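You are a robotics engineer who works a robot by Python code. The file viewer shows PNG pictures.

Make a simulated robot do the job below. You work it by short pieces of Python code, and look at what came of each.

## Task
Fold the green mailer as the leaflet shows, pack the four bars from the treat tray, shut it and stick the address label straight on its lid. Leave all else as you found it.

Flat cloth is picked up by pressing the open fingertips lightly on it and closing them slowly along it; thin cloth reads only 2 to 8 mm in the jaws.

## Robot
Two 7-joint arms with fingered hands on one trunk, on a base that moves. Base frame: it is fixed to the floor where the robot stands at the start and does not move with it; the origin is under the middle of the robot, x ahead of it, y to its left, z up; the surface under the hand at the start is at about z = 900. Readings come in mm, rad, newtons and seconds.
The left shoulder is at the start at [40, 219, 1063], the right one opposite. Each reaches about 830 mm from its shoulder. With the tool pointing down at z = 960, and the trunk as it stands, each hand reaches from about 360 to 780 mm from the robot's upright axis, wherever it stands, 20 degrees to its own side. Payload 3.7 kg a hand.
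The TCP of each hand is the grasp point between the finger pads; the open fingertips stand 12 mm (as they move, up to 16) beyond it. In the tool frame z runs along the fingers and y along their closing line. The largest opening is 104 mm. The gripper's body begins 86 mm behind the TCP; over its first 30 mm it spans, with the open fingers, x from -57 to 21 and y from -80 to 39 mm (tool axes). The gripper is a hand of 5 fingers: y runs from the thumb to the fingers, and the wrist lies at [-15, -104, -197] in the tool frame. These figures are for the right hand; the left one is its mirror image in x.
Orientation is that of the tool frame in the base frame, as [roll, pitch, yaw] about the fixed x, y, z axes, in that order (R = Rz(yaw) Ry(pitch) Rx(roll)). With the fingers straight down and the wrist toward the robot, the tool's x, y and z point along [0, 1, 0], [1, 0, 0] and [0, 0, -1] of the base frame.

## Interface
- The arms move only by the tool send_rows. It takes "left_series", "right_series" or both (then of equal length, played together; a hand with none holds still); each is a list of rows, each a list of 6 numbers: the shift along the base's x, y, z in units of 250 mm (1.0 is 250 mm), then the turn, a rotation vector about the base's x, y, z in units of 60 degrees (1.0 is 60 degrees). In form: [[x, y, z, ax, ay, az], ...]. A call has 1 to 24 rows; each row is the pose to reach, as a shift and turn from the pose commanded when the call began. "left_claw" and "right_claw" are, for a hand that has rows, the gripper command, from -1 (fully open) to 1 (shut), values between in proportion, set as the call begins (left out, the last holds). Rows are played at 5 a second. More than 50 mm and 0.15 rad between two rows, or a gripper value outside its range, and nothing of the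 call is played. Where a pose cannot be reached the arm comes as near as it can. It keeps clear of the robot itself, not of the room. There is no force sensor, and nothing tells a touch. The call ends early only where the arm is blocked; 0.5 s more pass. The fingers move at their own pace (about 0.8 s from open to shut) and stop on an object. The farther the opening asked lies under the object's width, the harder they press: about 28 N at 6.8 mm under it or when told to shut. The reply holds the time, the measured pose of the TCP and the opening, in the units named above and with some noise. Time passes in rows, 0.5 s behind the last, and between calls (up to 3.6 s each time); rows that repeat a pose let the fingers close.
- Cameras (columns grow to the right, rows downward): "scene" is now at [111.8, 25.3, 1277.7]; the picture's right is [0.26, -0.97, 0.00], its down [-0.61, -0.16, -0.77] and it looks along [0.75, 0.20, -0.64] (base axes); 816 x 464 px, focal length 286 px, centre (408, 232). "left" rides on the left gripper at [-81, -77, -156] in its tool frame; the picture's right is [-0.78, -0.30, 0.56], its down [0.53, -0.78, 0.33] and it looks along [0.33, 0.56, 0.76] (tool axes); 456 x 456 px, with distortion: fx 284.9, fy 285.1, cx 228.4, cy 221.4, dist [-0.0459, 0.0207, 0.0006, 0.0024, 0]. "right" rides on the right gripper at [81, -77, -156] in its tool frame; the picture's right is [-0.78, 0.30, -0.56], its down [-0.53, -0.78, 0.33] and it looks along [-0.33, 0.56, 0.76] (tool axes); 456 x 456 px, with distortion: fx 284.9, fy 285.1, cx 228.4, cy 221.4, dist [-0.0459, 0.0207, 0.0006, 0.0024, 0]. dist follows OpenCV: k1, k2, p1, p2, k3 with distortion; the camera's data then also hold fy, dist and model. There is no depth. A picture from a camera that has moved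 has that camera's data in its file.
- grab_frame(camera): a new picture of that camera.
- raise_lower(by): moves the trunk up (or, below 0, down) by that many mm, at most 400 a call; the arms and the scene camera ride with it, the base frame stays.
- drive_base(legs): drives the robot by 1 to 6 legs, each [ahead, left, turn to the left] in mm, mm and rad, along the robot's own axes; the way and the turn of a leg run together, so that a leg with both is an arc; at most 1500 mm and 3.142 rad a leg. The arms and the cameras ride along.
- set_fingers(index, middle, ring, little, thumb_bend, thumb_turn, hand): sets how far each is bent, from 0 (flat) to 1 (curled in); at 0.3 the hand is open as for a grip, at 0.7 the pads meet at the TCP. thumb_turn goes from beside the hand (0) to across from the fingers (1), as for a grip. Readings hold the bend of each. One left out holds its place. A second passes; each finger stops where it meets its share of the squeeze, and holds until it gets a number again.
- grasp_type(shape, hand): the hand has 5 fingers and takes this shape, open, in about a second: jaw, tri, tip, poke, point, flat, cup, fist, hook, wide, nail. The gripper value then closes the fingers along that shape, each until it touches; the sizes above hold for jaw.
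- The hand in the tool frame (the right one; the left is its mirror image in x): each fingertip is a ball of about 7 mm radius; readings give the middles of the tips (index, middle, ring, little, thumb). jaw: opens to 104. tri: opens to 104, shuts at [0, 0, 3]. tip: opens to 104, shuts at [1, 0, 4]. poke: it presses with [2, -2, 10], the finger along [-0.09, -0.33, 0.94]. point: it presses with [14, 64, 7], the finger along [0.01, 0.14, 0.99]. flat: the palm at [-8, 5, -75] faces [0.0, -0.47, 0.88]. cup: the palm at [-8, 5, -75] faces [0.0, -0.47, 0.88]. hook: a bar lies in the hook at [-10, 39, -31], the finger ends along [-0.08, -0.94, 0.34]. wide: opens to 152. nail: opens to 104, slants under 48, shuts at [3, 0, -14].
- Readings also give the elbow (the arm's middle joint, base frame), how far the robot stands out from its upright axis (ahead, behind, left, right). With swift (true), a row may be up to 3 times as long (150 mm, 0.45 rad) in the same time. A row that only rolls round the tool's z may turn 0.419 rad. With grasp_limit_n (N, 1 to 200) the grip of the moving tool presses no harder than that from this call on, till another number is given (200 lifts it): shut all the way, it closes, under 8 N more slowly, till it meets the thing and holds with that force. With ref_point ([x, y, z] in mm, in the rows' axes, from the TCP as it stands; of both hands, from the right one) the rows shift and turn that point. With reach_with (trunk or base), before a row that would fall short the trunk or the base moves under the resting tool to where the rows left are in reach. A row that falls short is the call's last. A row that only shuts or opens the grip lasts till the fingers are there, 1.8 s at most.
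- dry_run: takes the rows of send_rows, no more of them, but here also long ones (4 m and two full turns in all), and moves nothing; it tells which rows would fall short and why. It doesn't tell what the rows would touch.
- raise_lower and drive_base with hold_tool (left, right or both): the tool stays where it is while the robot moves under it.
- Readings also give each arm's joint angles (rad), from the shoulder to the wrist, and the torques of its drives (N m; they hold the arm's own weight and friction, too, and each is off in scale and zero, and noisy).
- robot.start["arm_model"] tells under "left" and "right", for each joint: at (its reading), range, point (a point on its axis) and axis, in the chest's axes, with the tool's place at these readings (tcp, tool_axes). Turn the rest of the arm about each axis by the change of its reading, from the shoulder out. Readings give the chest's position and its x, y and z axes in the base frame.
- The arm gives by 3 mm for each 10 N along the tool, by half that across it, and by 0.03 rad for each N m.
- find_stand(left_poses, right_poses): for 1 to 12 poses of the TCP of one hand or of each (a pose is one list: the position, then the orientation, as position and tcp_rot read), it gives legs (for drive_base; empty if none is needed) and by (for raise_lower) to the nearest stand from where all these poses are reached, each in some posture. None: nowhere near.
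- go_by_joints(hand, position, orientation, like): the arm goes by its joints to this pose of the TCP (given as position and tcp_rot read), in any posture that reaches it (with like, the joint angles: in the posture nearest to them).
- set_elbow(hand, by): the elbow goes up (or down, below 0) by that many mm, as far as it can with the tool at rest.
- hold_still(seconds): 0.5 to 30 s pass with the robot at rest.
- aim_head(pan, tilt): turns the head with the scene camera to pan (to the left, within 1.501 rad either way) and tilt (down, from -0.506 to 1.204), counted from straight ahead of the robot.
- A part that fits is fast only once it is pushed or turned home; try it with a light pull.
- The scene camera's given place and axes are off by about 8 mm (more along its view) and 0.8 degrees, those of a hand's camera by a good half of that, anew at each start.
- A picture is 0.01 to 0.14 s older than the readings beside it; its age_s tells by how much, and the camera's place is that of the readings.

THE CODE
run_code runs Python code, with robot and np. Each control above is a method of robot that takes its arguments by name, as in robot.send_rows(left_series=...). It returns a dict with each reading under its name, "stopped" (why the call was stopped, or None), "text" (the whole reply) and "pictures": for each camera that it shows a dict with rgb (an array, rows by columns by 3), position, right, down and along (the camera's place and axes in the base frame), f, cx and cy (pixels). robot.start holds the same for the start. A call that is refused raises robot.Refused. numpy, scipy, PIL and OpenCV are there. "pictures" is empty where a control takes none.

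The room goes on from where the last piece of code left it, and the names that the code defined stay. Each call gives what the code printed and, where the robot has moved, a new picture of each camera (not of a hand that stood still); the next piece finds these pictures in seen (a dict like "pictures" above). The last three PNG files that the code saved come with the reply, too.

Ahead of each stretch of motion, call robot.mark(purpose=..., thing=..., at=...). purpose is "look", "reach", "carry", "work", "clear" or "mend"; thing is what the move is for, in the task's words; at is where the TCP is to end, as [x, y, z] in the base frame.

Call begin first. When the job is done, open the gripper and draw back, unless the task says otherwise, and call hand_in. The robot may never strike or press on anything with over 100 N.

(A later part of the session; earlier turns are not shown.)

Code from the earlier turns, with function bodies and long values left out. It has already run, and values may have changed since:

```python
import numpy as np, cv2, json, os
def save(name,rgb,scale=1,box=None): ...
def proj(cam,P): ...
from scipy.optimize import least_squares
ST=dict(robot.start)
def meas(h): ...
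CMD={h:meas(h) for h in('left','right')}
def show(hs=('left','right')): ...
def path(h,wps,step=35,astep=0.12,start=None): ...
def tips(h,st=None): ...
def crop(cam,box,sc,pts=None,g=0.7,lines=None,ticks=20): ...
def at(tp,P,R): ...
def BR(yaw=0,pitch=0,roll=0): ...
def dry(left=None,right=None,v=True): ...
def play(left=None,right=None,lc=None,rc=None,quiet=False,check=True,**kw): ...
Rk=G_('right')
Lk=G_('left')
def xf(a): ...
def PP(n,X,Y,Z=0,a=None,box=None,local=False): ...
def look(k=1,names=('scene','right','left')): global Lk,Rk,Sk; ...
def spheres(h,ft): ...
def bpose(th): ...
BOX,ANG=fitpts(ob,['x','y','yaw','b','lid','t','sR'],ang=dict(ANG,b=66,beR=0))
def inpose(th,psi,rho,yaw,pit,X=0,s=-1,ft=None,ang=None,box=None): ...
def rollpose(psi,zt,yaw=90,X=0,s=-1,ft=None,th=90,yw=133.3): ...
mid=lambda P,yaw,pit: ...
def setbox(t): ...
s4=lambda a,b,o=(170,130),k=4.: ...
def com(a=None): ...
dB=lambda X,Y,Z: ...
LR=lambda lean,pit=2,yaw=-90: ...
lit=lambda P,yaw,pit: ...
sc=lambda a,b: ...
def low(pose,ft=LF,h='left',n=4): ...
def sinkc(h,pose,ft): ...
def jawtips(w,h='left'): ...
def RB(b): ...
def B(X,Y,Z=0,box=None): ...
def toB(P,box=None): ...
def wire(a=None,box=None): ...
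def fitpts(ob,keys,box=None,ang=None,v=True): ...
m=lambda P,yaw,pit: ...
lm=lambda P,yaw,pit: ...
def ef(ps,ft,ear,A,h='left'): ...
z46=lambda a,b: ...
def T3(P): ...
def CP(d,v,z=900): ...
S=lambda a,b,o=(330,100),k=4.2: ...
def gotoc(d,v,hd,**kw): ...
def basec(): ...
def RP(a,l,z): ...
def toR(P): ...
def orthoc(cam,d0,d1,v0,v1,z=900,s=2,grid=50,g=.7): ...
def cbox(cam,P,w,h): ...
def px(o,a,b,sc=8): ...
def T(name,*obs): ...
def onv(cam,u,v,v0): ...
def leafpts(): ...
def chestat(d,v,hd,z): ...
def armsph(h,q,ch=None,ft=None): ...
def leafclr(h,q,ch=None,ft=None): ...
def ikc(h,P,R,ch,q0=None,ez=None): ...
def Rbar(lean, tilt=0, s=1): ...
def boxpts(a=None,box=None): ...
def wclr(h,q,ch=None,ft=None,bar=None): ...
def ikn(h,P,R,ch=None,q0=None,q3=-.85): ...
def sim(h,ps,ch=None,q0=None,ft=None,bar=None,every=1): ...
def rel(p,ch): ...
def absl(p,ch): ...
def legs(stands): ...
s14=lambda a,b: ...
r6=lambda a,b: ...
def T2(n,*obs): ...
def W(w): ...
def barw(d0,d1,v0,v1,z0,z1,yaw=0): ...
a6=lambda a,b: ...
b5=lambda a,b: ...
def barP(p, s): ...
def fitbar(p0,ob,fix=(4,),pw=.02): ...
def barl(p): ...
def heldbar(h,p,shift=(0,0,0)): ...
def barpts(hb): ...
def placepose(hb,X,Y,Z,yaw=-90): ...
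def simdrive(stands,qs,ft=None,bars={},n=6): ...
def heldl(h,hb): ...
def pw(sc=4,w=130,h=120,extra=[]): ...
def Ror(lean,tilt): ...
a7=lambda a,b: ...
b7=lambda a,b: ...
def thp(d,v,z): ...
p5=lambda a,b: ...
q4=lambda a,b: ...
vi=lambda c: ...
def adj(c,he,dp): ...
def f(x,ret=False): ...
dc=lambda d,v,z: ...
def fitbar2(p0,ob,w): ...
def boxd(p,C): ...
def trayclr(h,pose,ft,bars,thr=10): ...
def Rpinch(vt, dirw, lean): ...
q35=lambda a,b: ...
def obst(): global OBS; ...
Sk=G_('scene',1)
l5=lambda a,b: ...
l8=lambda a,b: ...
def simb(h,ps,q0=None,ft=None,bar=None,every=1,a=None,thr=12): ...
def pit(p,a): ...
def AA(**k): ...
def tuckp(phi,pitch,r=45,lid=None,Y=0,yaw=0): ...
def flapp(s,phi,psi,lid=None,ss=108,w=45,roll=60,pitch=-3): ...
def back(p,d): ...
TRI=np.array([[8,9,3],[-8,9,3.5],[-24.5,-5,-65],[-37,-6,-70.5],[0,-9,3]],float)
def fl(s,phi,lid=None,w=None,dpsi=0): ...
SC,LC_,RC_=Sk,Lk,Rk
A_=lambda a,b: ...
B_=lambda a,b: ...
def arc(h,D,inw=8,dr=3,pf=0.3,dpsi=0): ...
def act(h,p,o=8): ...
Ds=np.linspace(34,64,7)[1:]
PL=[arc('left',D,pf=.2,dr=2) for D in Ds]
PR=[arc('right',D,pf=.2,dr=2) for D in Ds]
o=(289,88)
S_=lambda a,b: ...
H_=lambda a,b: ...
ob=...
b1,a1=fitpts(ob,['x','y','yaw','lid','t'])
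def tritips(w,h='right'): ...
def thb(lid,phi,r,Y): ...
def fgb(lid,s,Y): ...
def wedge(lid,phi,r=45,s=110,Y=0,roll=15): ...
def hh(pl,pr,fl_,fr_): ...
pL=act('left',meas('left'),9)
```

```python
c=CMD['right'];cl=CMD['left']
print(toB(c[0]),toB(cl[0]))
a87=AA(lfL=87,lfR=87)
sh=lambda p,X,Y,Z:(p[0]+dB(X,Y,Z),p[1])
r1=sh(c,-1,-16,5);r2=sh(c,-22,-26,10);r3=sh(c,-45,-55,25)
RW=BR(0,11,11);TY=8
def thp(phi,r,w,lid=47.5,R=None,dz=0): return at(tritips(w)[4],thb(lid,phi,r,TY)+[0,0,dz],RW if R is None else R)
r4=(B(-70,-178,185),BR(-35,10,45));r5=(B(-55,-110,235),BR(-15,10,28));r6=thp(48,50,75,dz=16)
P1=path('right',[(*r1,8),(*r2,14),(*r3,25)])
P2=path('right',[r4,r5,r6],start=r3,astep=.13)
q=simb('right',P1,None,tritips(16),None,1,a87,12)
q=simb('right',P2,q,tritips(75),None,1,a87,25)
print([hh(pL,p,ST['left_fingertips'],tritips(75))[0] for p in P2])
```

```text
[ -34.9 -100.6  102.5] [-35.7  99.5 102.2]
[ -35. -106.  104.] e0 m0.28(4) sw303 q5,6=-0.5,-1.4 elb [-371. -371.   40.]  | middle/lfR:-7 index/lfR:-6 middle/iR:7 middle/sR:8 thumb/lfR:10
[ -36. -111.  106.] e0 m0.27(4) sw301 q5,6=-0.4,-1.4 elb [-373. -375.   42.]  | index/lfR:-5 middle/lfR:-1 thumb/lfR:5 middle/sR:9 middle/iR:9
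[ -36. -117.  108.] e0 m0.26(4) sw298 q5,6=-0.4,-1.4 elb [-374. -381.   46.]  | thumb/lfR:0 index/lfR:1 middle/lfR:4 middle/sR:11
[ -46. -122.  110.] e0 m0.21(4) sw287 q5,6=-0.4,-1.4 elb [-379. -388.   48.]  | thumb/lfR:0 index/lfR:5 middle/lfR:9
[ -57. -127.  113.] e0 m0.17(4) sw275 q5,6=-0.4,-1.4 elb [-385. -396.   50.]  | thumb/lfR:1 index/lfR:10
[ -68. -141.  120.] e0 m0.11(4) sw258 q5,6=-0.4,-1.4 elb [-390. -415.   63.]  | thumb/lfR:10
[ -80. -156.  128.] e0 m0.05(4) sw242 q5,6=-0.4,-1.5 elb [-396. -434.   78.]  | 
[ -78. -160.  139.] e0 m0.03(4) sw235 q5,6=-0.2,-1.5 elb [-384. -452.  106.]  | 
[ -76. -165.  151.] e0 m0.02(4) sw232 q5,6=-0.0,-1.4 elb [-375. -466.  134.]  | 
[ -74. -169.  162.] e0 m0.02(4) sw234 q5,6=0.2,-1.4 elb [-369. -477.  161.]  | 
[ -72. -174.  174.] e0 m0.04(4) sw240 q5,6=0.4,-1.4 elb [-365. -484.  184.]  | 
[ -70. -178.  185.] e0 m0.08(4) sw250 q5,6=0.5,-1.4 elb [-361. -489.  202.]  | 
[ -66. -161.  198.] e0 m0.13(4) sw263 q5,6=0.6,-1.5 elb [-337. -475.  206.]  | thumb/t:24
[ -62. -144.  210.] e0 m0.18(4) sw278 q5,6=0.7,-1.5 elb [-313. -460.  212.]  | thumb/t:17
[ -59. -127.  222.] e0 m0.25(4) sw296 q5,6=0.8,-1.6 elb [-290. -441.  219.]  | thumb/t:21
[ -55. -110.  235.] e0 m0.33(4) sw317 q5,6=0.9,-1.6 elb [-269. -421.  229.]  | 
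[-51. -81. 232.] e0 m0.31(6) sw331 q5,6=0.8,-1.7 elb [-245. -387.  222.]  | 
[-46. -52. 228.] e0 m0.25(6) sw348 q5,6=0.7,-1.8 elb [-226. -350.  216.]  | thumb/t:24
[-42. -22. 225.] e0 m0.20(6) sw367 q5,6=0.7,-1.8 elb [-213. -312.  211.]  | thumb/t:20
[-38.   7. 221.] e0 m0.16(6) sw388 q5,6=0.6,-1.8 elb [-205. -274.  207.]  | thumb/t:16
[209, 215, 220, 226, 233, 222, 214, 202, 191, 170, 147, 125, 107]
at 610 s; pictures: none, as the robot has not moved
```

```python
r1=sh(c,-2,-14,5);r2=sh(c,-24,-23,9);r3=(B(-72,-152,122),BR(-46,10,58))
r4=(B(-52,-178,178),BR(-24,10,48));r5=(B(-42,-112,232),BR(-10,10,30));r6=thp(48,49,75,dz=14)
P1=path('right',[(*r1,8),(*r2,14),(*r3,22)])
P2=path('right',[r4,r5,r6],start=r3,astep=.13)
q=simb('right',P1,None,tritips(22),None,1,a87,12)
q=simb('right',P2,q,tritips(75),None,1,a87,25)
dry(right=P1+P2)
```

```text
[ -36. -108.  105.] e0 m0.27(4) sw302 q5,6=-0.5,-1.4 elb [-371. -373.   42.]  | index/lfR:-6 middle/lfR:-3 middle/sR:8 middle/iR:8 thumb/lfR:10
[ -37. -115.  108.] e0 m0.26(4) sw298 q5,6=-0.4,-1.4 elb [-374. -379.   44.]  | index/lfR:1 thumb/lfR:4 middle/lfR:4 middle/sR:11
[ -48. -119.  110.] e0 m0.21(4) sw286 q5,6=-0.4,-1.4 elb [-380. -385.   45.]  | index/lfR:5 thumb/lfR:5 middle/lfR:9
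[ -59. -124.  112.] e0 m0.17(4) sw275 q5,6=-0.4,-1.4 elb [-386. -392.   47.]  | thumb/lfR:7 index/lfR:9
[ -63. -133.  115.] e0 m0.13(4) sw264 q5,6=-0.3,-1.4 elb [-382. -413.   65.]  | thumb/lfR:6
[ -68. -143.  119.] e0 m0.09(4) sw254 q5,6=-0.2,-1.4 elb [-380. -433.   86.]  | 
[ -72. -152.  122.] e0 m0.07(4) sw246 q5,6=-0.1,-1.4 elb [-380. -451.  108.]  | 
[ -67. -158.  136.] e0 m0.07(4) sw248 q5,6=0.1,-1.3 elb [-379. -473.  142.]  | 
[ -62. -165.  150.] e0 m0.10(4) sw255 q5,6=0.3,-1.2 elb [-383. -489.  173.]  | 
[ -57. -171.  164.] e0 m0.14(4) sw268 q5,6=0.4,-1.1 elb [-388. -500.  197.]  | 
[ -52. -178.  178.] e0 m0.20(4) sw284 q5,6=0.6,-1.0 elb [-391. -507.  216.]  | 
[ -49. -156.  196.] e0 m0.24(4) sw294 q5,6=0.8,-1.1 elb [-355. -488.  214.]  | thumb/t:22
[ -45. -134.  214.] e0 m0.30(4) sw310 q5,6=0.9,-1.3 elb [-317. -465.  218.]  | thumb/t:15
[ -42. -112.  232.] e0 m0.38(4) sw331 q5,6=0.9,-1.4 elb [-283. -436.  227.]  | 
[-41. -82. 229.] e0 m0.42(4) sw340 q5,6=0.9,-1.6 elb [-254. -400.  221.]  | thumb/t:25
[-39. -53. 226.] e0 m0.33(6) sw353 q5,6=0.8,-1.7 elb [-231. -360.  215.]  | thumb/t:21
[-38. -23. 223.] e0 m0.24(6) sw369 q5,6=0.7,-1.8 elb [-215. -317.  210.]  | thumb/t:18
[-37.   7. 219.] e0 m0.17(6) sw389 q5,6=0.6,-1.8 elb [-205. -274.  205.]  | thumb/t:14
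every row is in reach
at 610 s; pictures: scene
```

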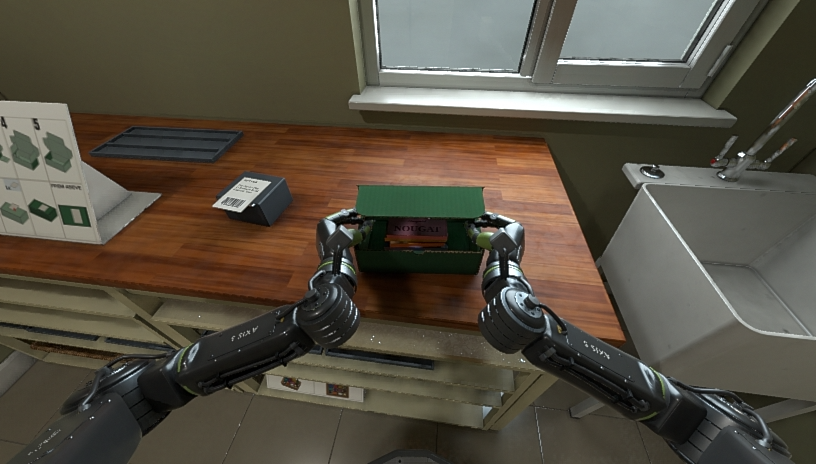

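```python
l1=sh(cl,1,15,0)
r3=(B(-68,-151,121),BR(-43,8,60))
robot.mark(purpose='clear',thing="right side flap of the lid",at=r3[0].tolist())
play(left=path('left',[(*l1,5)]),right=path('right',[(*r1,5.2)]),rc=W(22),quiet=True)
print(ST['right_grip_width'],[toB(t).round().tolist() for t in tips('right')])
P1=path('right',[(*r2,12),(*r3,16)])
q=simb('right',P1,None,None,None,1,a87,12)
ANG.update(lfL=88,lfR=87)
show();look(2);pw(sc=4.2,w=130,h=120)
```

```text
23.8 [[-20.0, -126.0, 115.0], [-25.0, -130.0, 97.0], [-92.0, -145.0, 101.0], [-101.0, -151.0, 92.0], [-44.0, -98.0, 103.0]]
[ -44. -118.  109.] e0 m0.22(4) sw289 q5,6=-0.4,-1.4 elb [-374. -385.   45.]  | index/lfR:6 thumb/lfR:6 middle/lfR:9
[ -52. -121.  110.] e0 m0.19(4) sw281 q5,6=-0.4,-1.4 elb [-379. -388.   44.]  | thumb/lfR:6 index/lfR:8 middle/lfR:12
[ -59. -124.  112.] e0 m0.16(4) sw273 q5,6=-0.4,-1.4 elb [-384. -392.   45.]  | thumb/lfR:7 index/lfR:11
[ -62. -133.  115.] e0 m0.13(4) sw263 q5,6=-0.3,-1.4 elb [-382. -418.   67.]  | thumb/lfR:6
[ -65. -142.  118.] e0 m0.10(4) sw255 q5,6=-0.2,-1.4 elb [-382. -443.   93.]  | 
[ -68. -151.  121.] e0 m0.08(4) sw250 q5,6=-0.1,-1.3 elb [-385. -465.  120.]  | 
left p [ 440.5   25.9 1007.3] err [0.9 1.3 3.1] rerr [-0.1 -0.7  0.3] w 0.0 q [0.63, 0.63, -1.05, 2.22, -0.41, -1.44, 2.54] elb [62.6, 226.6, 971.2]
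right p [ 489.8 -199.1 1007.8] err [ 0.8  0.  -1.7] rerr [0.3 0.1 0.1] w 23.8 q [0.52, 0.64, -0.93, 2.26, -0.41, -1.43, 2.47] elb [237.1, -541.4, 963.5]
t 611.2 stopped None chest [-37.1, -203.3, 1183.5]
(288, 87, 548, 327)
at 611 s; pictures: scene, right, left, a.png, b.png, c.png
```

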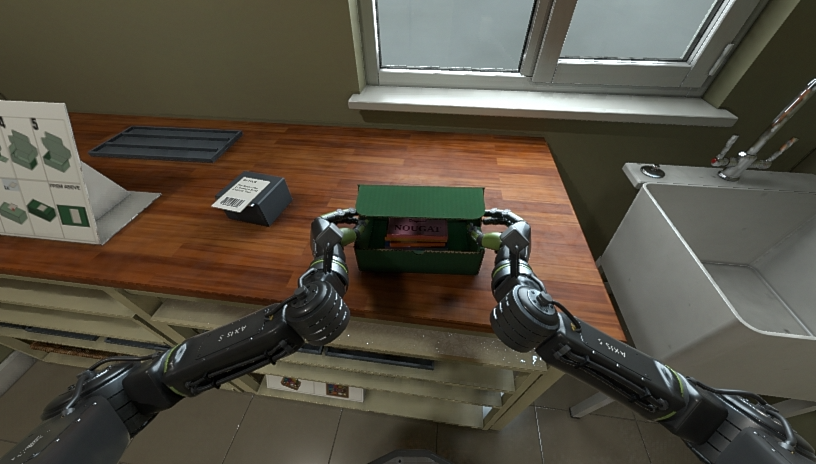

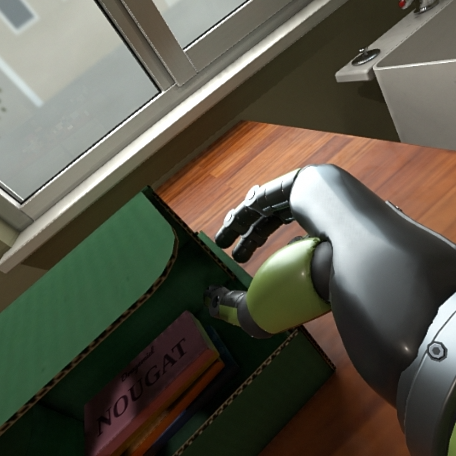

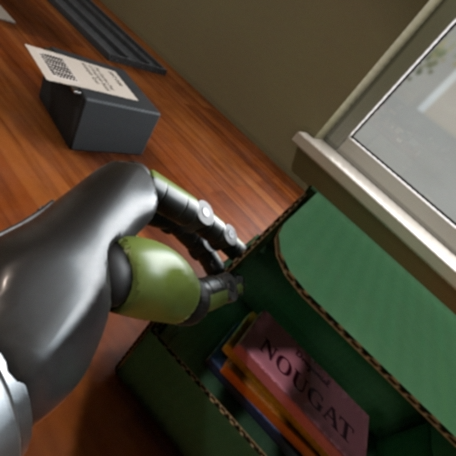

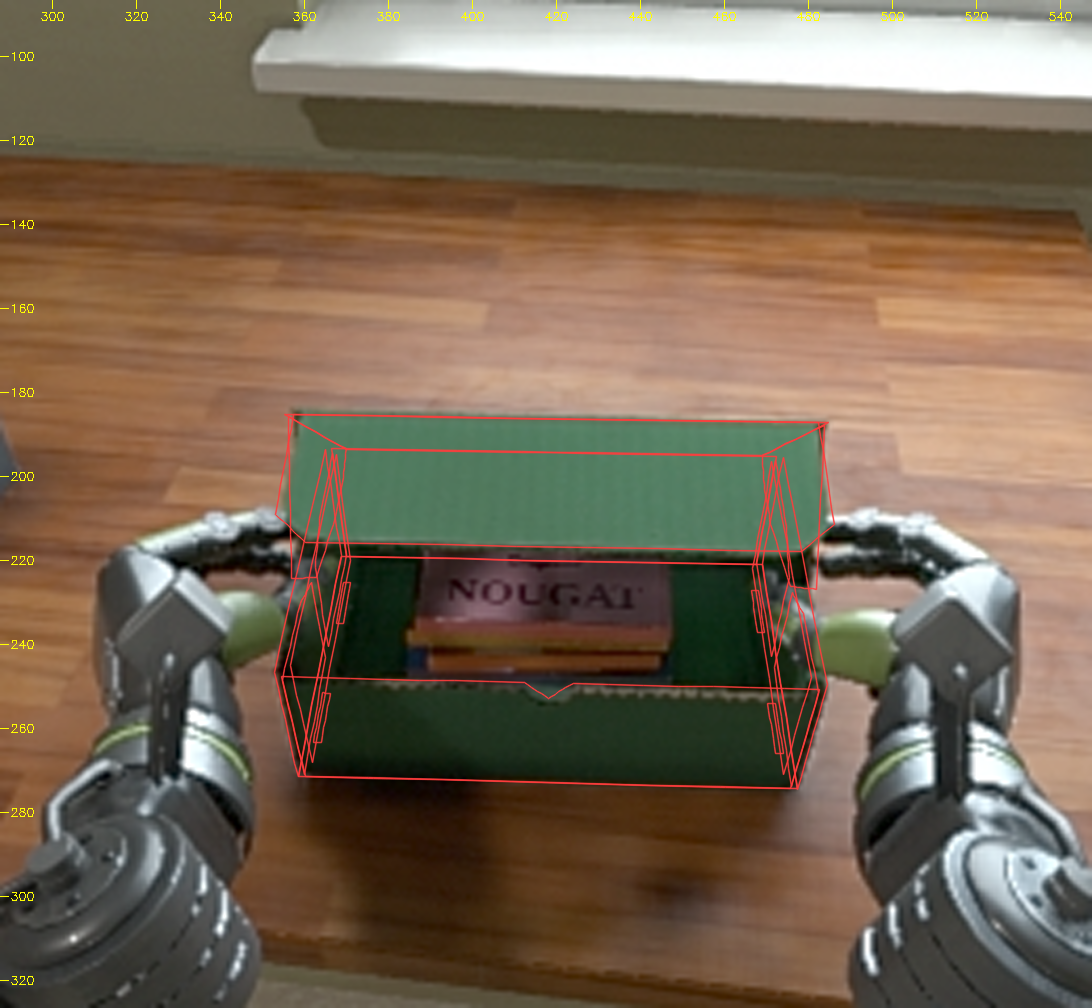

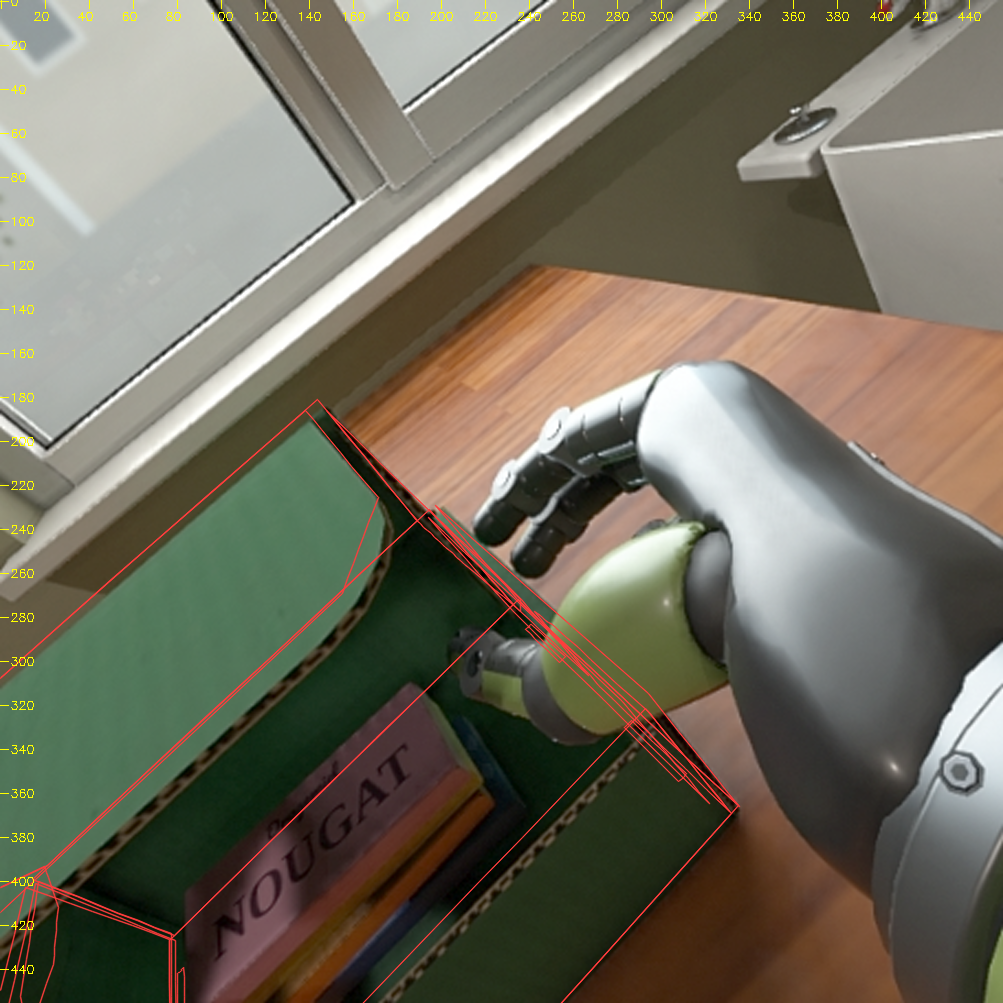

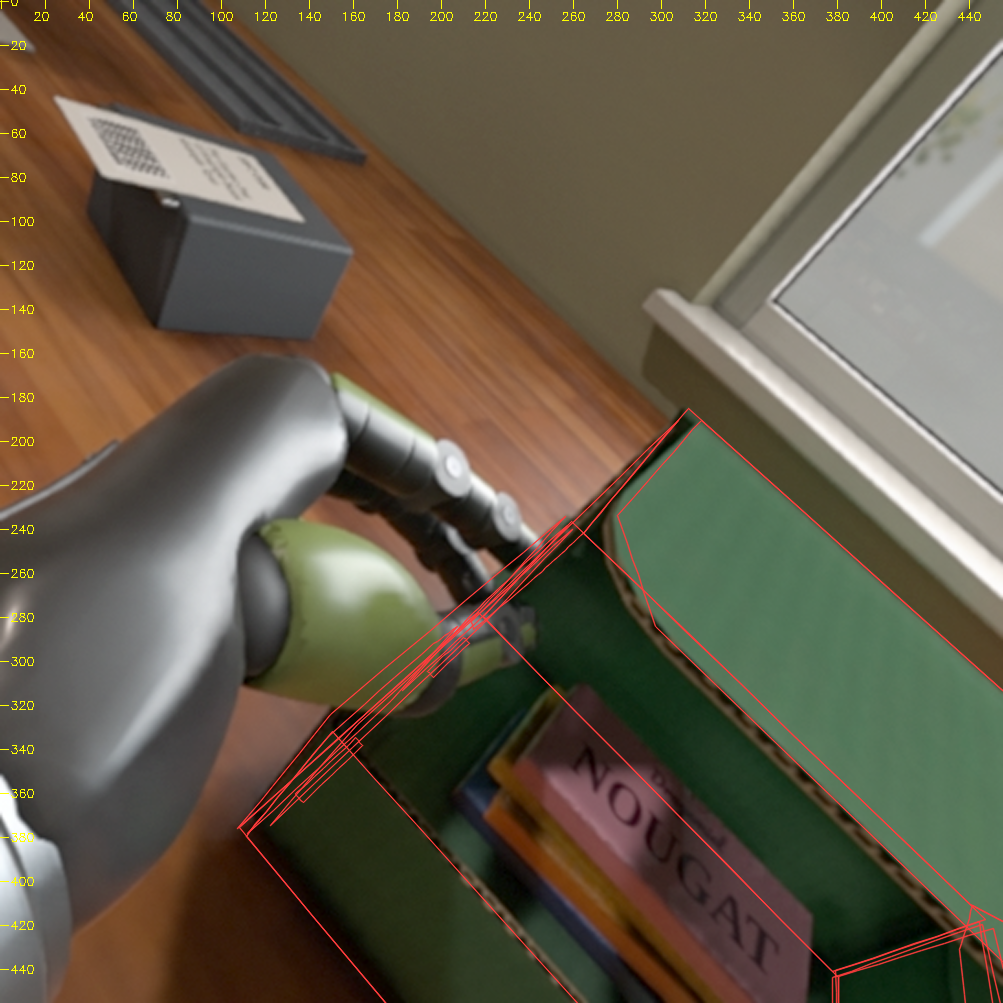

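```python
ANG.update(t=49.5)
play(right=P1,quiet=True)
r6=thp(49.5,49,75,dz=14)
P2=path('right',[r4,r5,r6],astep=.14)
robot.mark(purpose='reach',thing="tuck flap of the lid",at=r6[0].tolist())
play(right=P2,rc=W(75),grasp_limit_n=18)
print(ST['right_fingertips'],[toB(t).round().tolist() for t in tips('right')])
look(2);pw(sc=4.2,w=130,h=120)
```

```text
right p [ 463.4  -80.2 1118.3] err [ 1.9  0.6 -1.9] rerr [-0.3  0.  -0.1] w 76.3 q [1.51, 0.39, -1.15, 1.91, 0.82, -1.67, 1.38] elb [371.5, -431.3, 1174.7]
t 615.8 stopped None chest [-36.0, -201.9, 1184.9]
[[8.6, 43.9, 3.9], [-9.2, 45.4, 4.8], [-24.5, -7.3, -54.9], [-35.4, -9.1, -62.8], [-0.3, -45.9, 2.8]] [[8.0, 16.0, 222.0], [11.0, -1.0, 219.0], [-52.0, -27.0, 263.0], [-54.0, -39.0, 269.0], [-80.0, 7.0, 205.0]]
(289, 87, 549, 327)
at 616 s; pictures: scene, right, a.png, b.png, c.png
```

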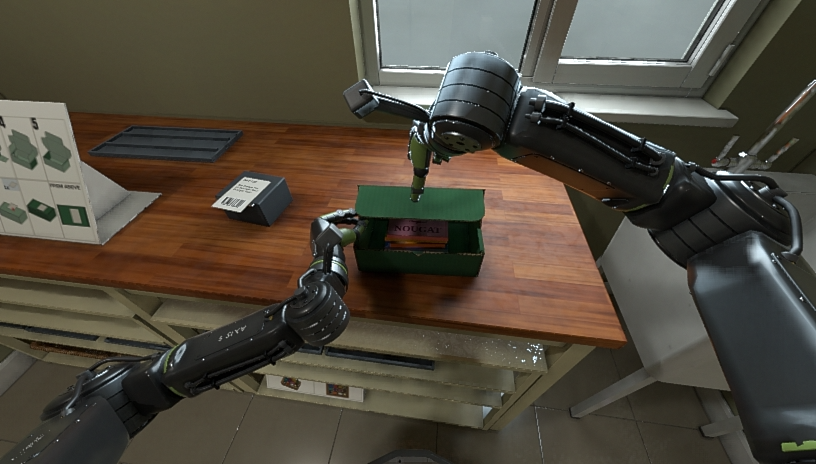

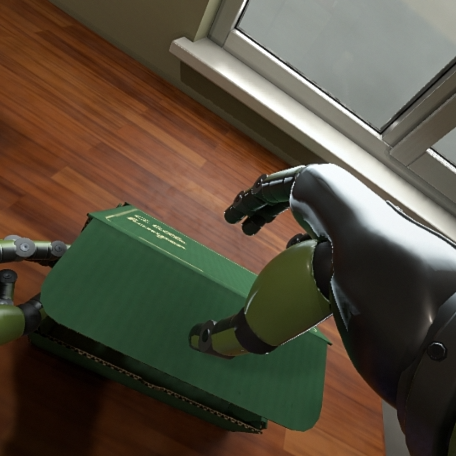

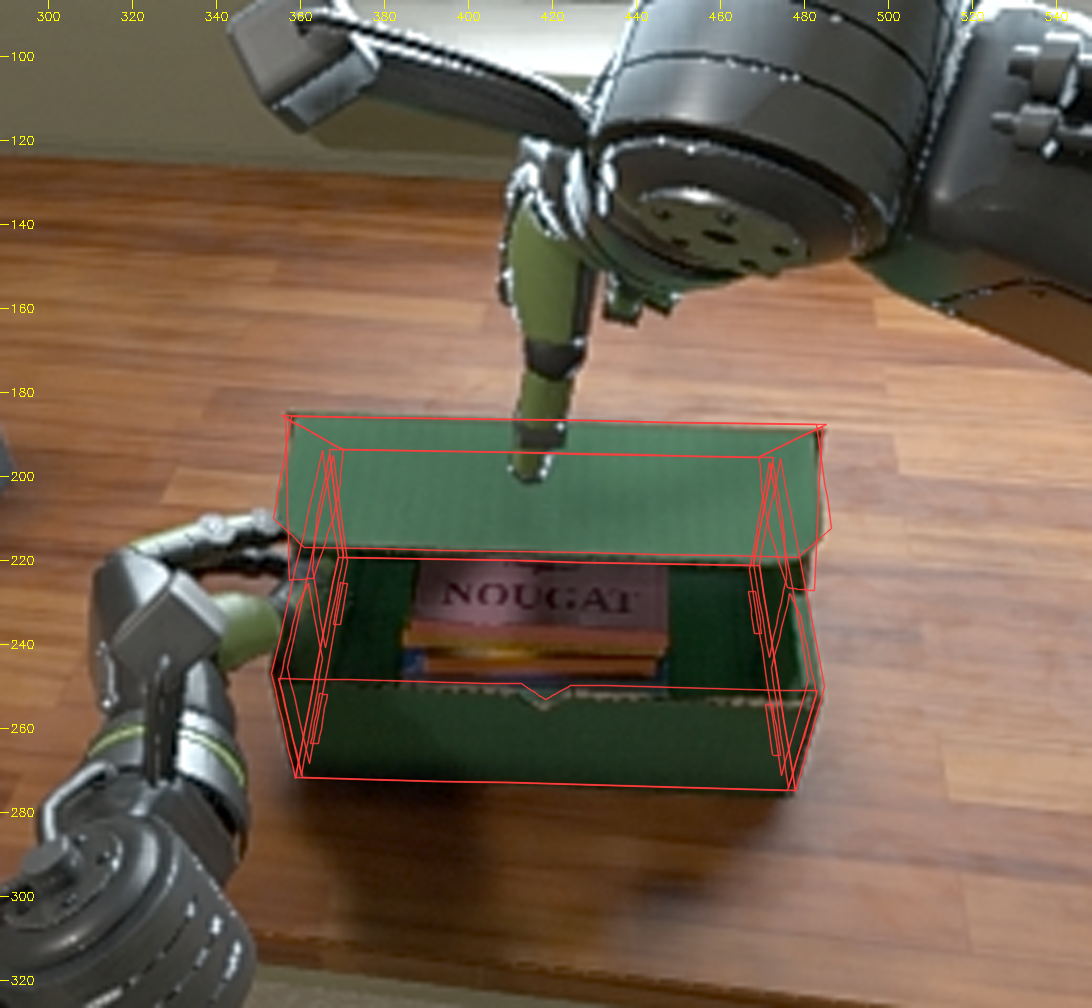

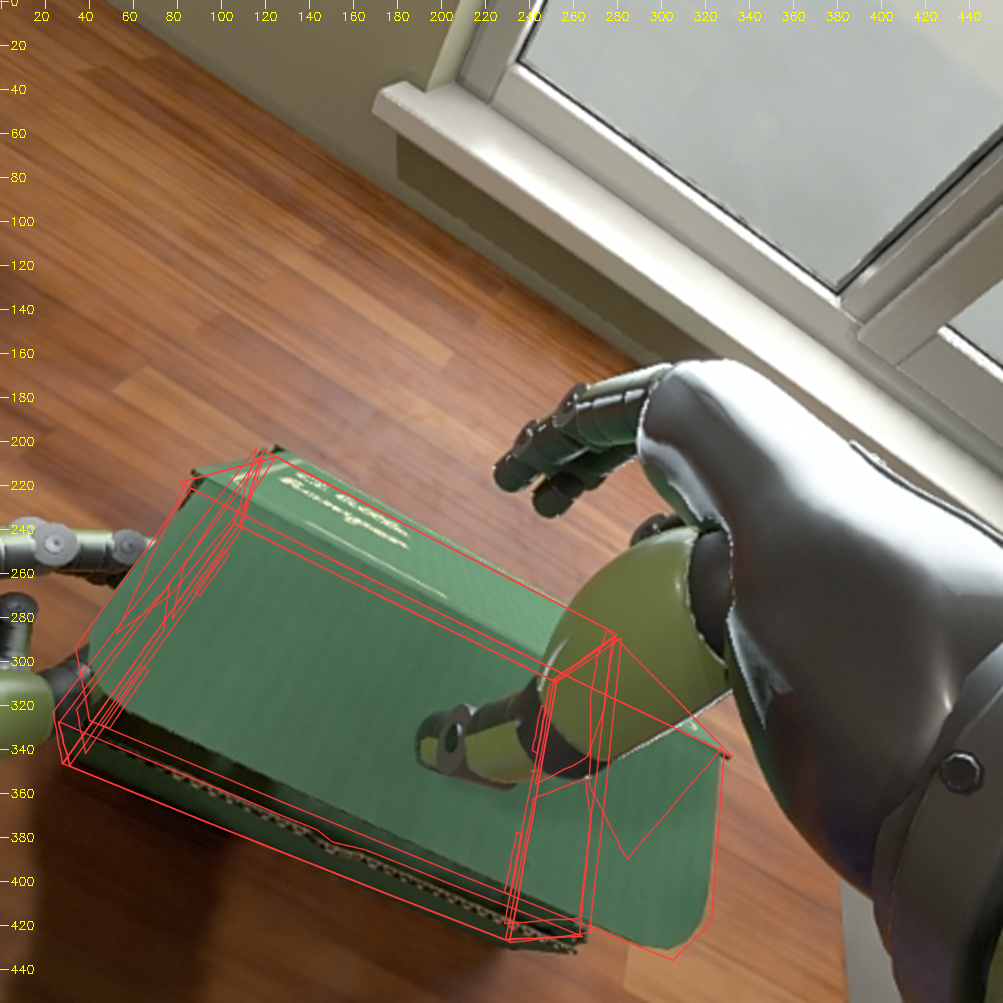

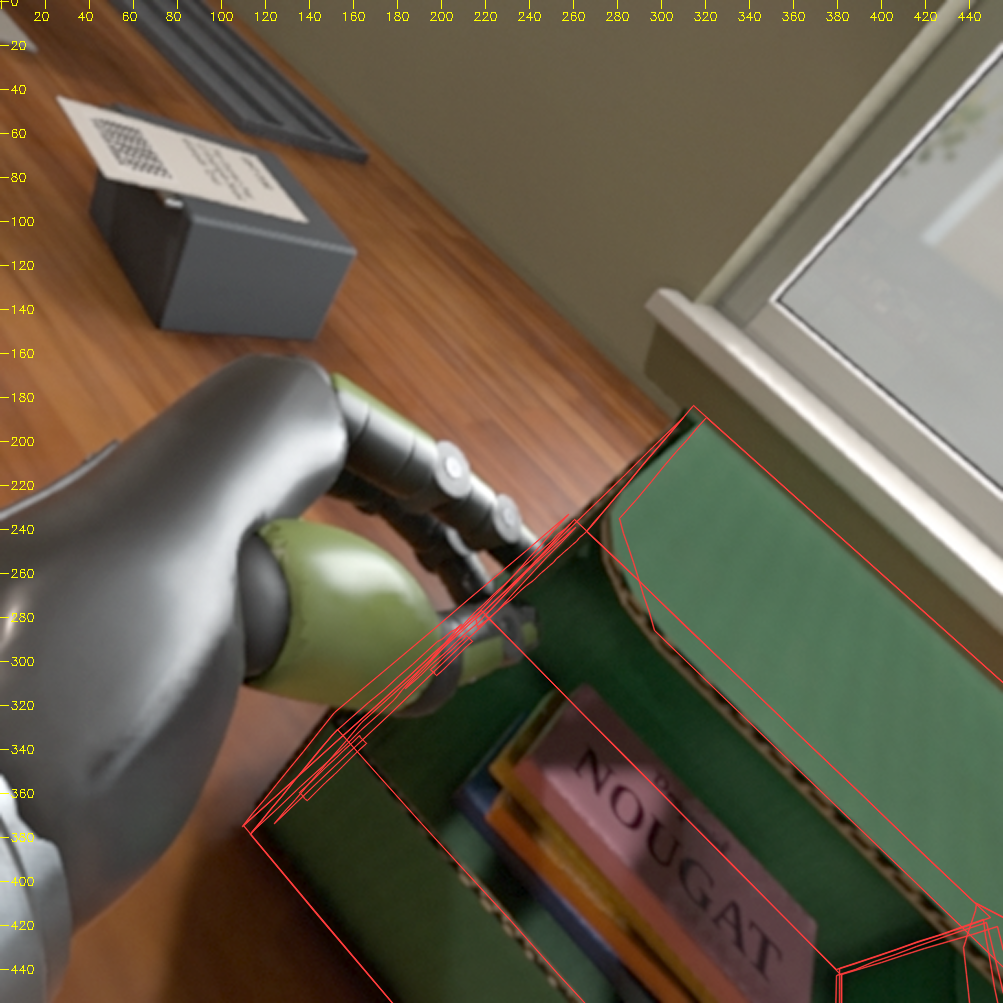

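```python
BOX['c']=B(-1.5,0.5,0);BOX['yaw']=12.3
TY=28
wps=[thp(49.5,49,60,dz=2)]+[thp(p,np.interp(p,[49.5,103],[49,43]),60) for p in np.linspace(49.5,103,8)[1:]]
P=path('right',[(*wps[0],12)])+wps[1:]
q=simb('right',P,None,tritips(60),None,3,AA(t=103),-100)
print([hh(meas('left'),p,ST['left_fingertips'],tritips(60))[0] for p in P])
robot.mark(purpose='work',thing="tuck flap of the lid",at=P[-1][0].tolist())
play(right=P,rc=W(60))
show(['left'])
print(ST['right_fingertips'],[toB(t).round().tolist() for t in tips('right')])
ANG.update(t=100)
look(2);pw(sc=4.2,w=130,h=120)
```

```text
[-39.  13. 214.] e0 m0.17(6) sw386 q5,6=0.6,-1.8 elb [-197. -277.  209.]  | 
[-44.  27. 197.] e0 m0.14(6) sw384 q5,6=0.5,-1.9 elb [-202. -254.  180.]  | 
[-37.  27. 180.] e0 m0.17(6) sw387 q5,6=0.4,-1.8 elb [-208. -252.  162.]  | 
[-25.  27. 167.] e0 m0.22(6) sw395 q5,6=0.4,-1.8 elb [-212. -252.  153.]  | 
[98, 91, 85, 77, 72, 67, 63, 60, 58, 57]
right p [ 466.6  -57.  1069.8] err [-1.1  0.7  0.6] rerr [-0.1  0.3  0.2] w 62.9 q [1.43, 0.35, -1.23, 1.87, 0.71, -1.59, 1.42] elb [367.6, -416.9, 1150.4]
t 618.3 stopped None chest [-35.9, -202.5, 1184.6]
left p [ 440.1   28.  1006.4] err [0.5 3.4 2.2] rerr [-0.1 -0.4  0.5] w 0.0 q [0.62, 0.63, -1.05, 2.22, -0.41, -1.44, 2.54] elb [62.5, 226.1, 974.1]
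t 618.3 stopped None chest [-35.9, -202.5, 1184.6]
[[8.5, 37.0, 4.7], [-9.1, 37.5, 4.1], [-24.5, -7.3, -54.9], [-36.1, -7.9, -62.4], [0.2, -41.2, 3.3]] [[11.0, 38.0, 172.0], [12.0, 21.0, 169.0], [-41.0, -7.0, 215.0], [-43.0, -19.0, 220.0], [-66.0, 28.0, 157.0]]
(289, 88, 549, 328)
at 618 s; pictures: scene, right, a.png, b.png, c.png
```

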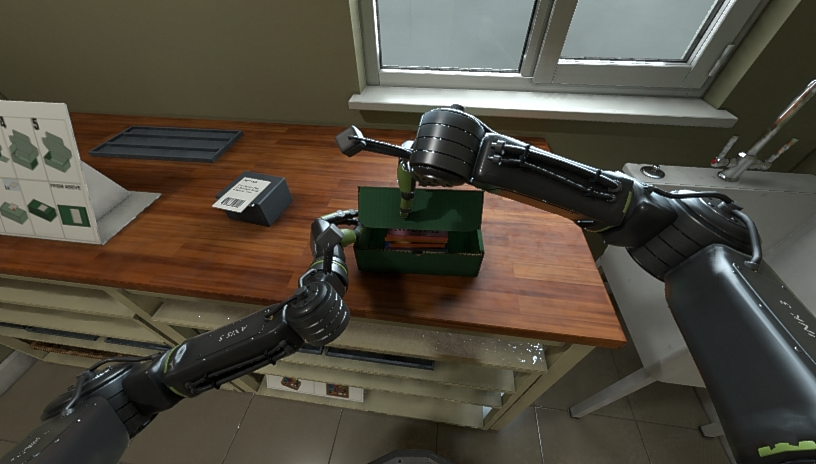

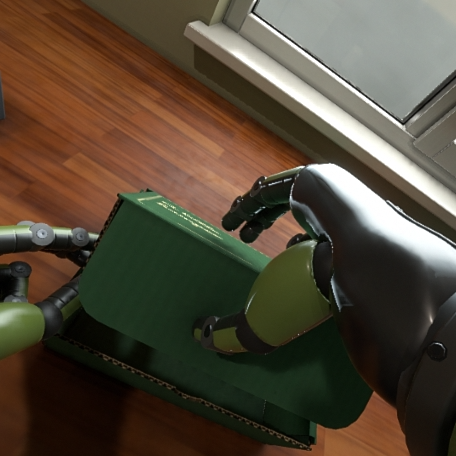

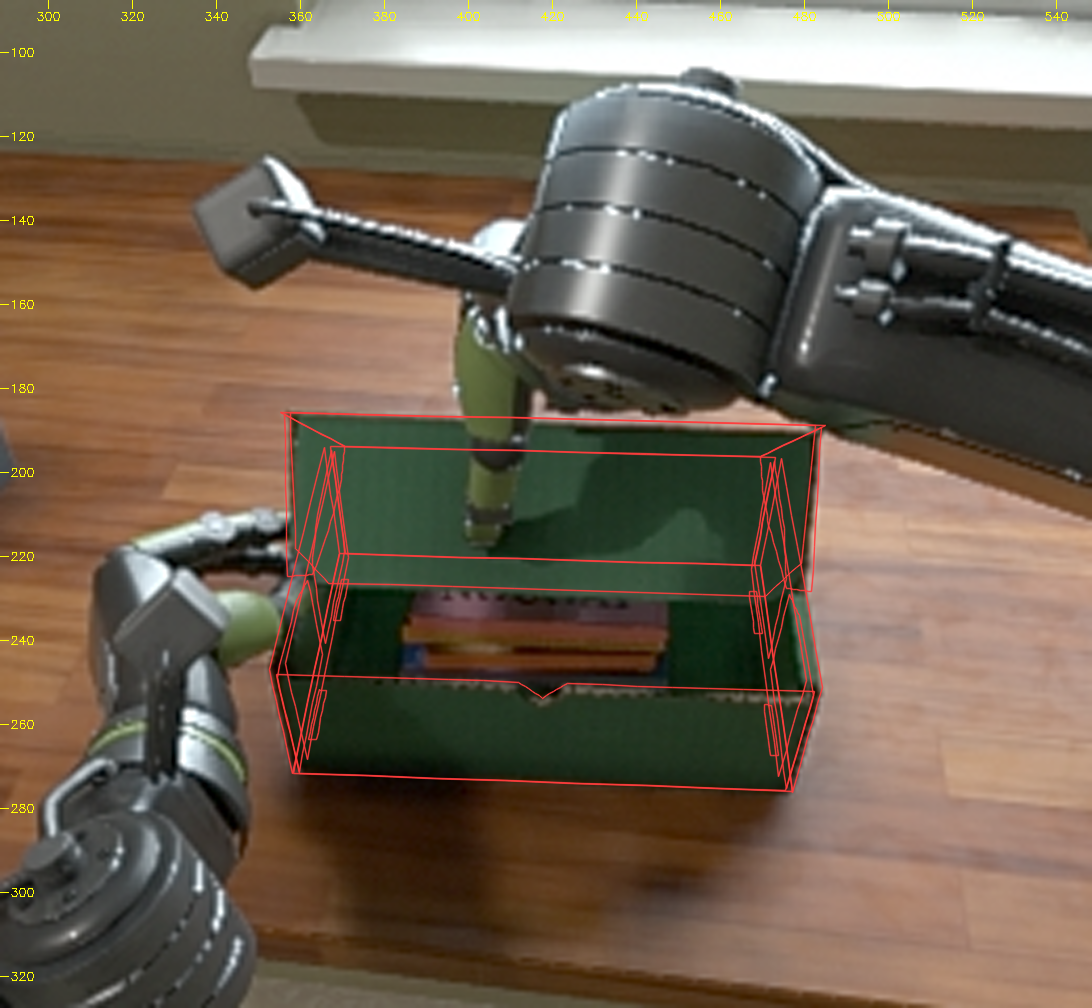

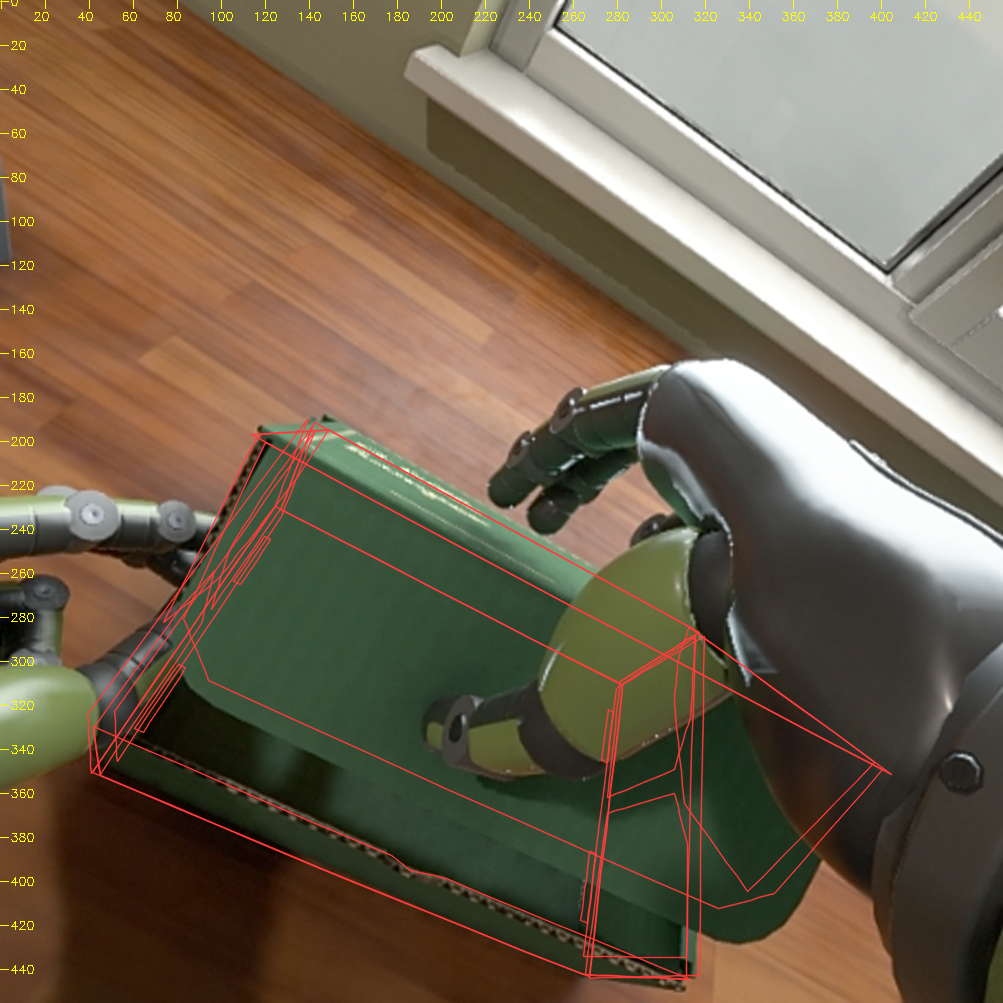

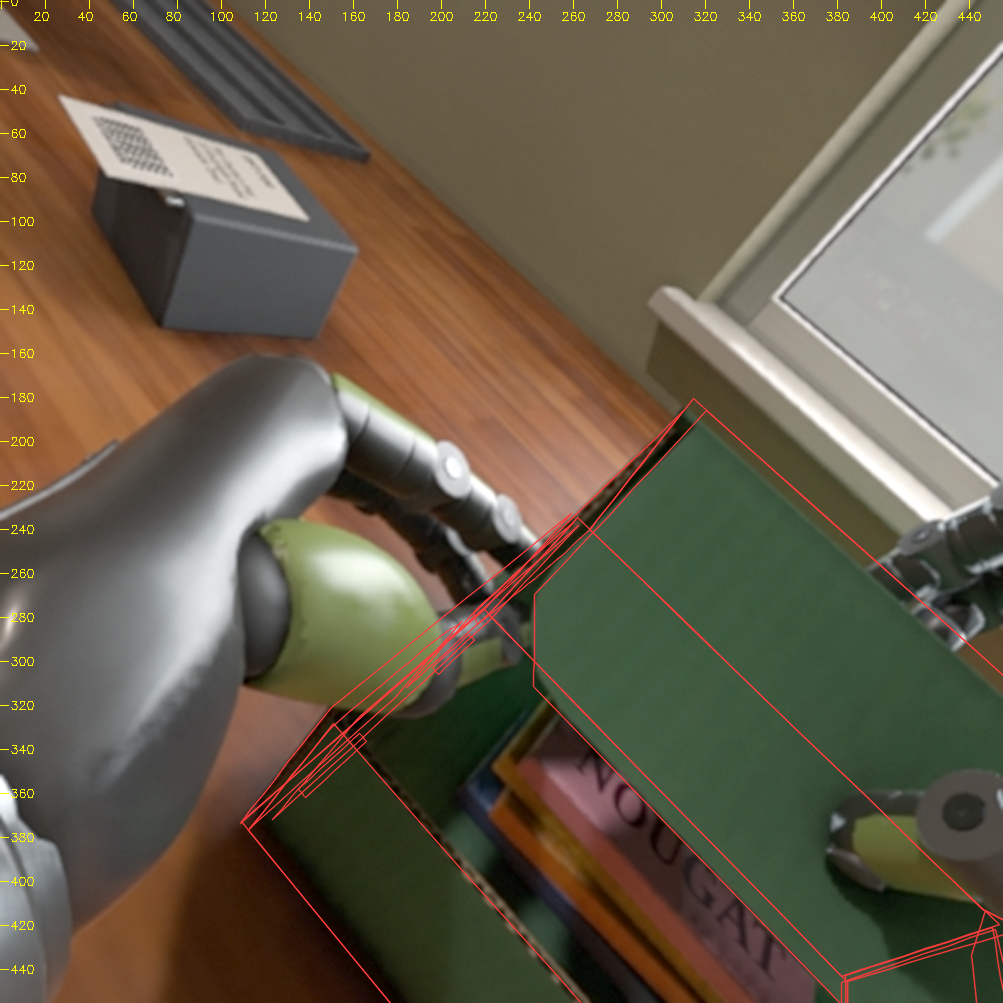

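```python
def fitl(lines,pts,keys,L0=70,fitL=False):
    def un(x):
        b=dict(BOX);b['c']=BOX['c'].copy();a=dict(ANG);L=L0
        for k,v in zip(keys,x):
            if k=='X':b['c']=b['c']+dB(v,0,0)
            elif k=='Y':b['c']=b['c']+dB(0,v,0)
            elif k=='yaw':b[k]=b[k]+v
            elif k=='L':L=L0+v
            else:a[k]=a[k]+v
        return b,a,L
    def f(x):
        b,a,L=un(x);r=[]
        for c,n,X,uv in lines:
            X=314.5+L if X=='tip' else X
            U=proj(c,np.array([PP(n,X,Y,0,a,b) for Y in np.linspace(-125,125,51)]));d=U-np.array(uv);i=min(np.linalg.norm(d,axis=1).argmin(),49);t=U[i+1]-U[i];t/=np.linalg.norm(t);r.append(d[i,0]*t[1]-d[i,1]*t[0])
        for c,n,X,Y,uv in pts: r+=list(proj(c,PP(n,X,Y,0,a,b))[0]-np.array(uv))
        return np.r_[r,x*.03]
    s=least_squares(f,np.zeros(len(keys)),loss='soft_l1');b,a,L=un(s.x)
    print(s.fun[:-len(keys)].round(1).tolist(),dict(zip(keys,s.x.round(1))),'lid',round(a['lid'],1),'t',round(a['t'],1),'L',round(L,1));return b,a,L
o=(289,88)
ln=[(Rk,'t','tip',H_(230,705)),(Rk,'t','tip',H_(480,832)),(Rk,'t','tip',H_(700,937)),(Lk,'t','tip',H_(620,780)),(Lk,'t','tip',H_(820,990)),(Sk,'t','tip',S_(450,596)),(Sk,'t','tip',S_(650,600)),
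(Lk,'lid',314.5,H_(850,555)),(Rk,'lid',314.5,H_(500,560)),(Sk,'lid',314.5,S_(700,425)),(Rk,'f',-159,H_(300,805)),(Rk,'f',-159,H_(600,945)),(Lk,'f',-159,H_(480,870))]
pt=[(Lk,'lid',314.5,112.5,H_(693,412)),(Rk,'lid',314.5,112.5,H_(262,431)),(Sk,'lid',314.5,112.5,S_(290,413)),(Sk,'lid',314.5,-112.5,S_(815,427))]
b1,a1,L1=fitl(ln,pt,['X','Y','yaw','lid','t','L','f'])
def lidco(P,a,b):
    T=np.linalg.inv(xf(a)['lid']);q=(T@np.r_[toB(P,b),1])[:3];T=np.linalg.inv(xf(a)['t']);u=(T@np.r_[toB(P,b),1])[:3]
    return dict(s=round(q[0]-159.5,1),hl=round(-q[2],1),r=round(u[0]-314.5,1),ht=round(-u[2],1))
for t in tips('right'): print(lidco(t,a1,b1))
print(lidco(tips('left')[4],a1,b1))
```

```text
[1.5, -0.4, -0.7, -0.6, 1.0, -1.6, -0.0, -0.0, 0.9, 0.6, 0.1, -0.2, 0.0, -0.6, -0.6, 2.3, -0.5, -0.4, -0.8, 2.6, 1.4] {'X': np.float64(8.2), 'Y': np.float64(-2.5), 'yaw': np.float64(-1.8), 'lid': np.float64(2.2), 't': np.float64(-16.2), 'L': np.float64(2.7), 'f': np.float64(-4.8)} lid 49.7 t 83.8 L 72.7
{'s': np.float64(120.7), 'hl': np.float64(16.7), 'r': np.float64(-20.3), 'ht': np.float64(-32.3)}
{'s': np.float64(117.7), 'hl': np.float64(16.0), 'r': np.float64(-19.9), 'ht': np.float64(-35.4)}
{'s': np.float64(187.6), 'hl': np.float64(15.4), 'r': np.float64(-11.8), 'ht': np.float64(34.1)}
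{'s': np.float64(191.6), 'hl': np.float64(18.6), 'r': np.float64(-14.5), 'ht': np.float64(38.3)}
{'s': np.float64(168.4), 'hl': np.float64(-44.7), 'r': np.float64(45.8), 'ht': np.float64(8.5)}
{'s': np.float64(112.6), 'hl': np.float64(-67.1), 'r': np.float64(62.1), 'ht': np.float64(-49.4)}
at 618 s; pictures: none, as the robot has not moved
```

```python
look(4,('scene',))
save('a.png',crop(Sk,(345,175,500,285),7,g=.55))
pt2=pt+[(Sk,'floor',-81,124,S_(299,772)),(Sk,'floor',-81,-124,S_(791,790))]*3
b1,a1,L1=fitl(ln,pt2,['X','Y','yaw','lid','t','L','f'])
for t in tips('right'): print(lidco(t,a1,b1))
print(lidco(tips('left')[4],a1,b1))
```

```text
[1.8, -0.3, -0.8, -0.6, 0.9, -1.6, -0.1, -1.0, 2.4, 0.7, 0.2, -0.3, 0.0, -0.0, -1.3, 0.9, 0.7, -0.7, -0.6, 2.9, 1.5, -0.8, -3.0, 0.2, -0.1, -0.8, -3.0, 0.2, -0.1, -0.8, -3.0, 0.2, -0.1] {'X': np.float64(5.3), 'Y': np.float64(-2.5), 'yaw': np.float64(-1.7), 'lid': np.float64(1.7), 't': np.float64(-14.1), 'L': np.float64(1.9), 'f': np.float64(-2.7)} lid 49.2 t 85.9 L 71.9
{'s': np.float64(118.7), 'hl': np.float64(17.6), 'r': np.float64(-20.2), 'ht': np.float64(-35.0)}
{'s': np.float64(115.6), 'hl': np.float64(16.9), 'r': np.float64(-19.6), 'ht': np.float64(-38.1)}
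{'s': np.float64(185.5), 'hl': np.float64(15.7), 'r': np.float64(-13.5), 'ht': np.float64(31.6)}
{'s': np.float64(189.6), 'hl': np.float64(18.7), 'r': np.float64(-16.2), 'ht': np.float64(35.8)}
{'s': np.float64(165.8), 'hl': np.float64(-44.2), 'r': np.float64(44.9), 'ht': np.float64(7.6)}
{'s': np.float64(109.6), 'hl': np.float64(-66.0), 'r': np.float64(62.7), 'ht': np.float64(-49.9)}
at 618 s; pictures: a.png
```

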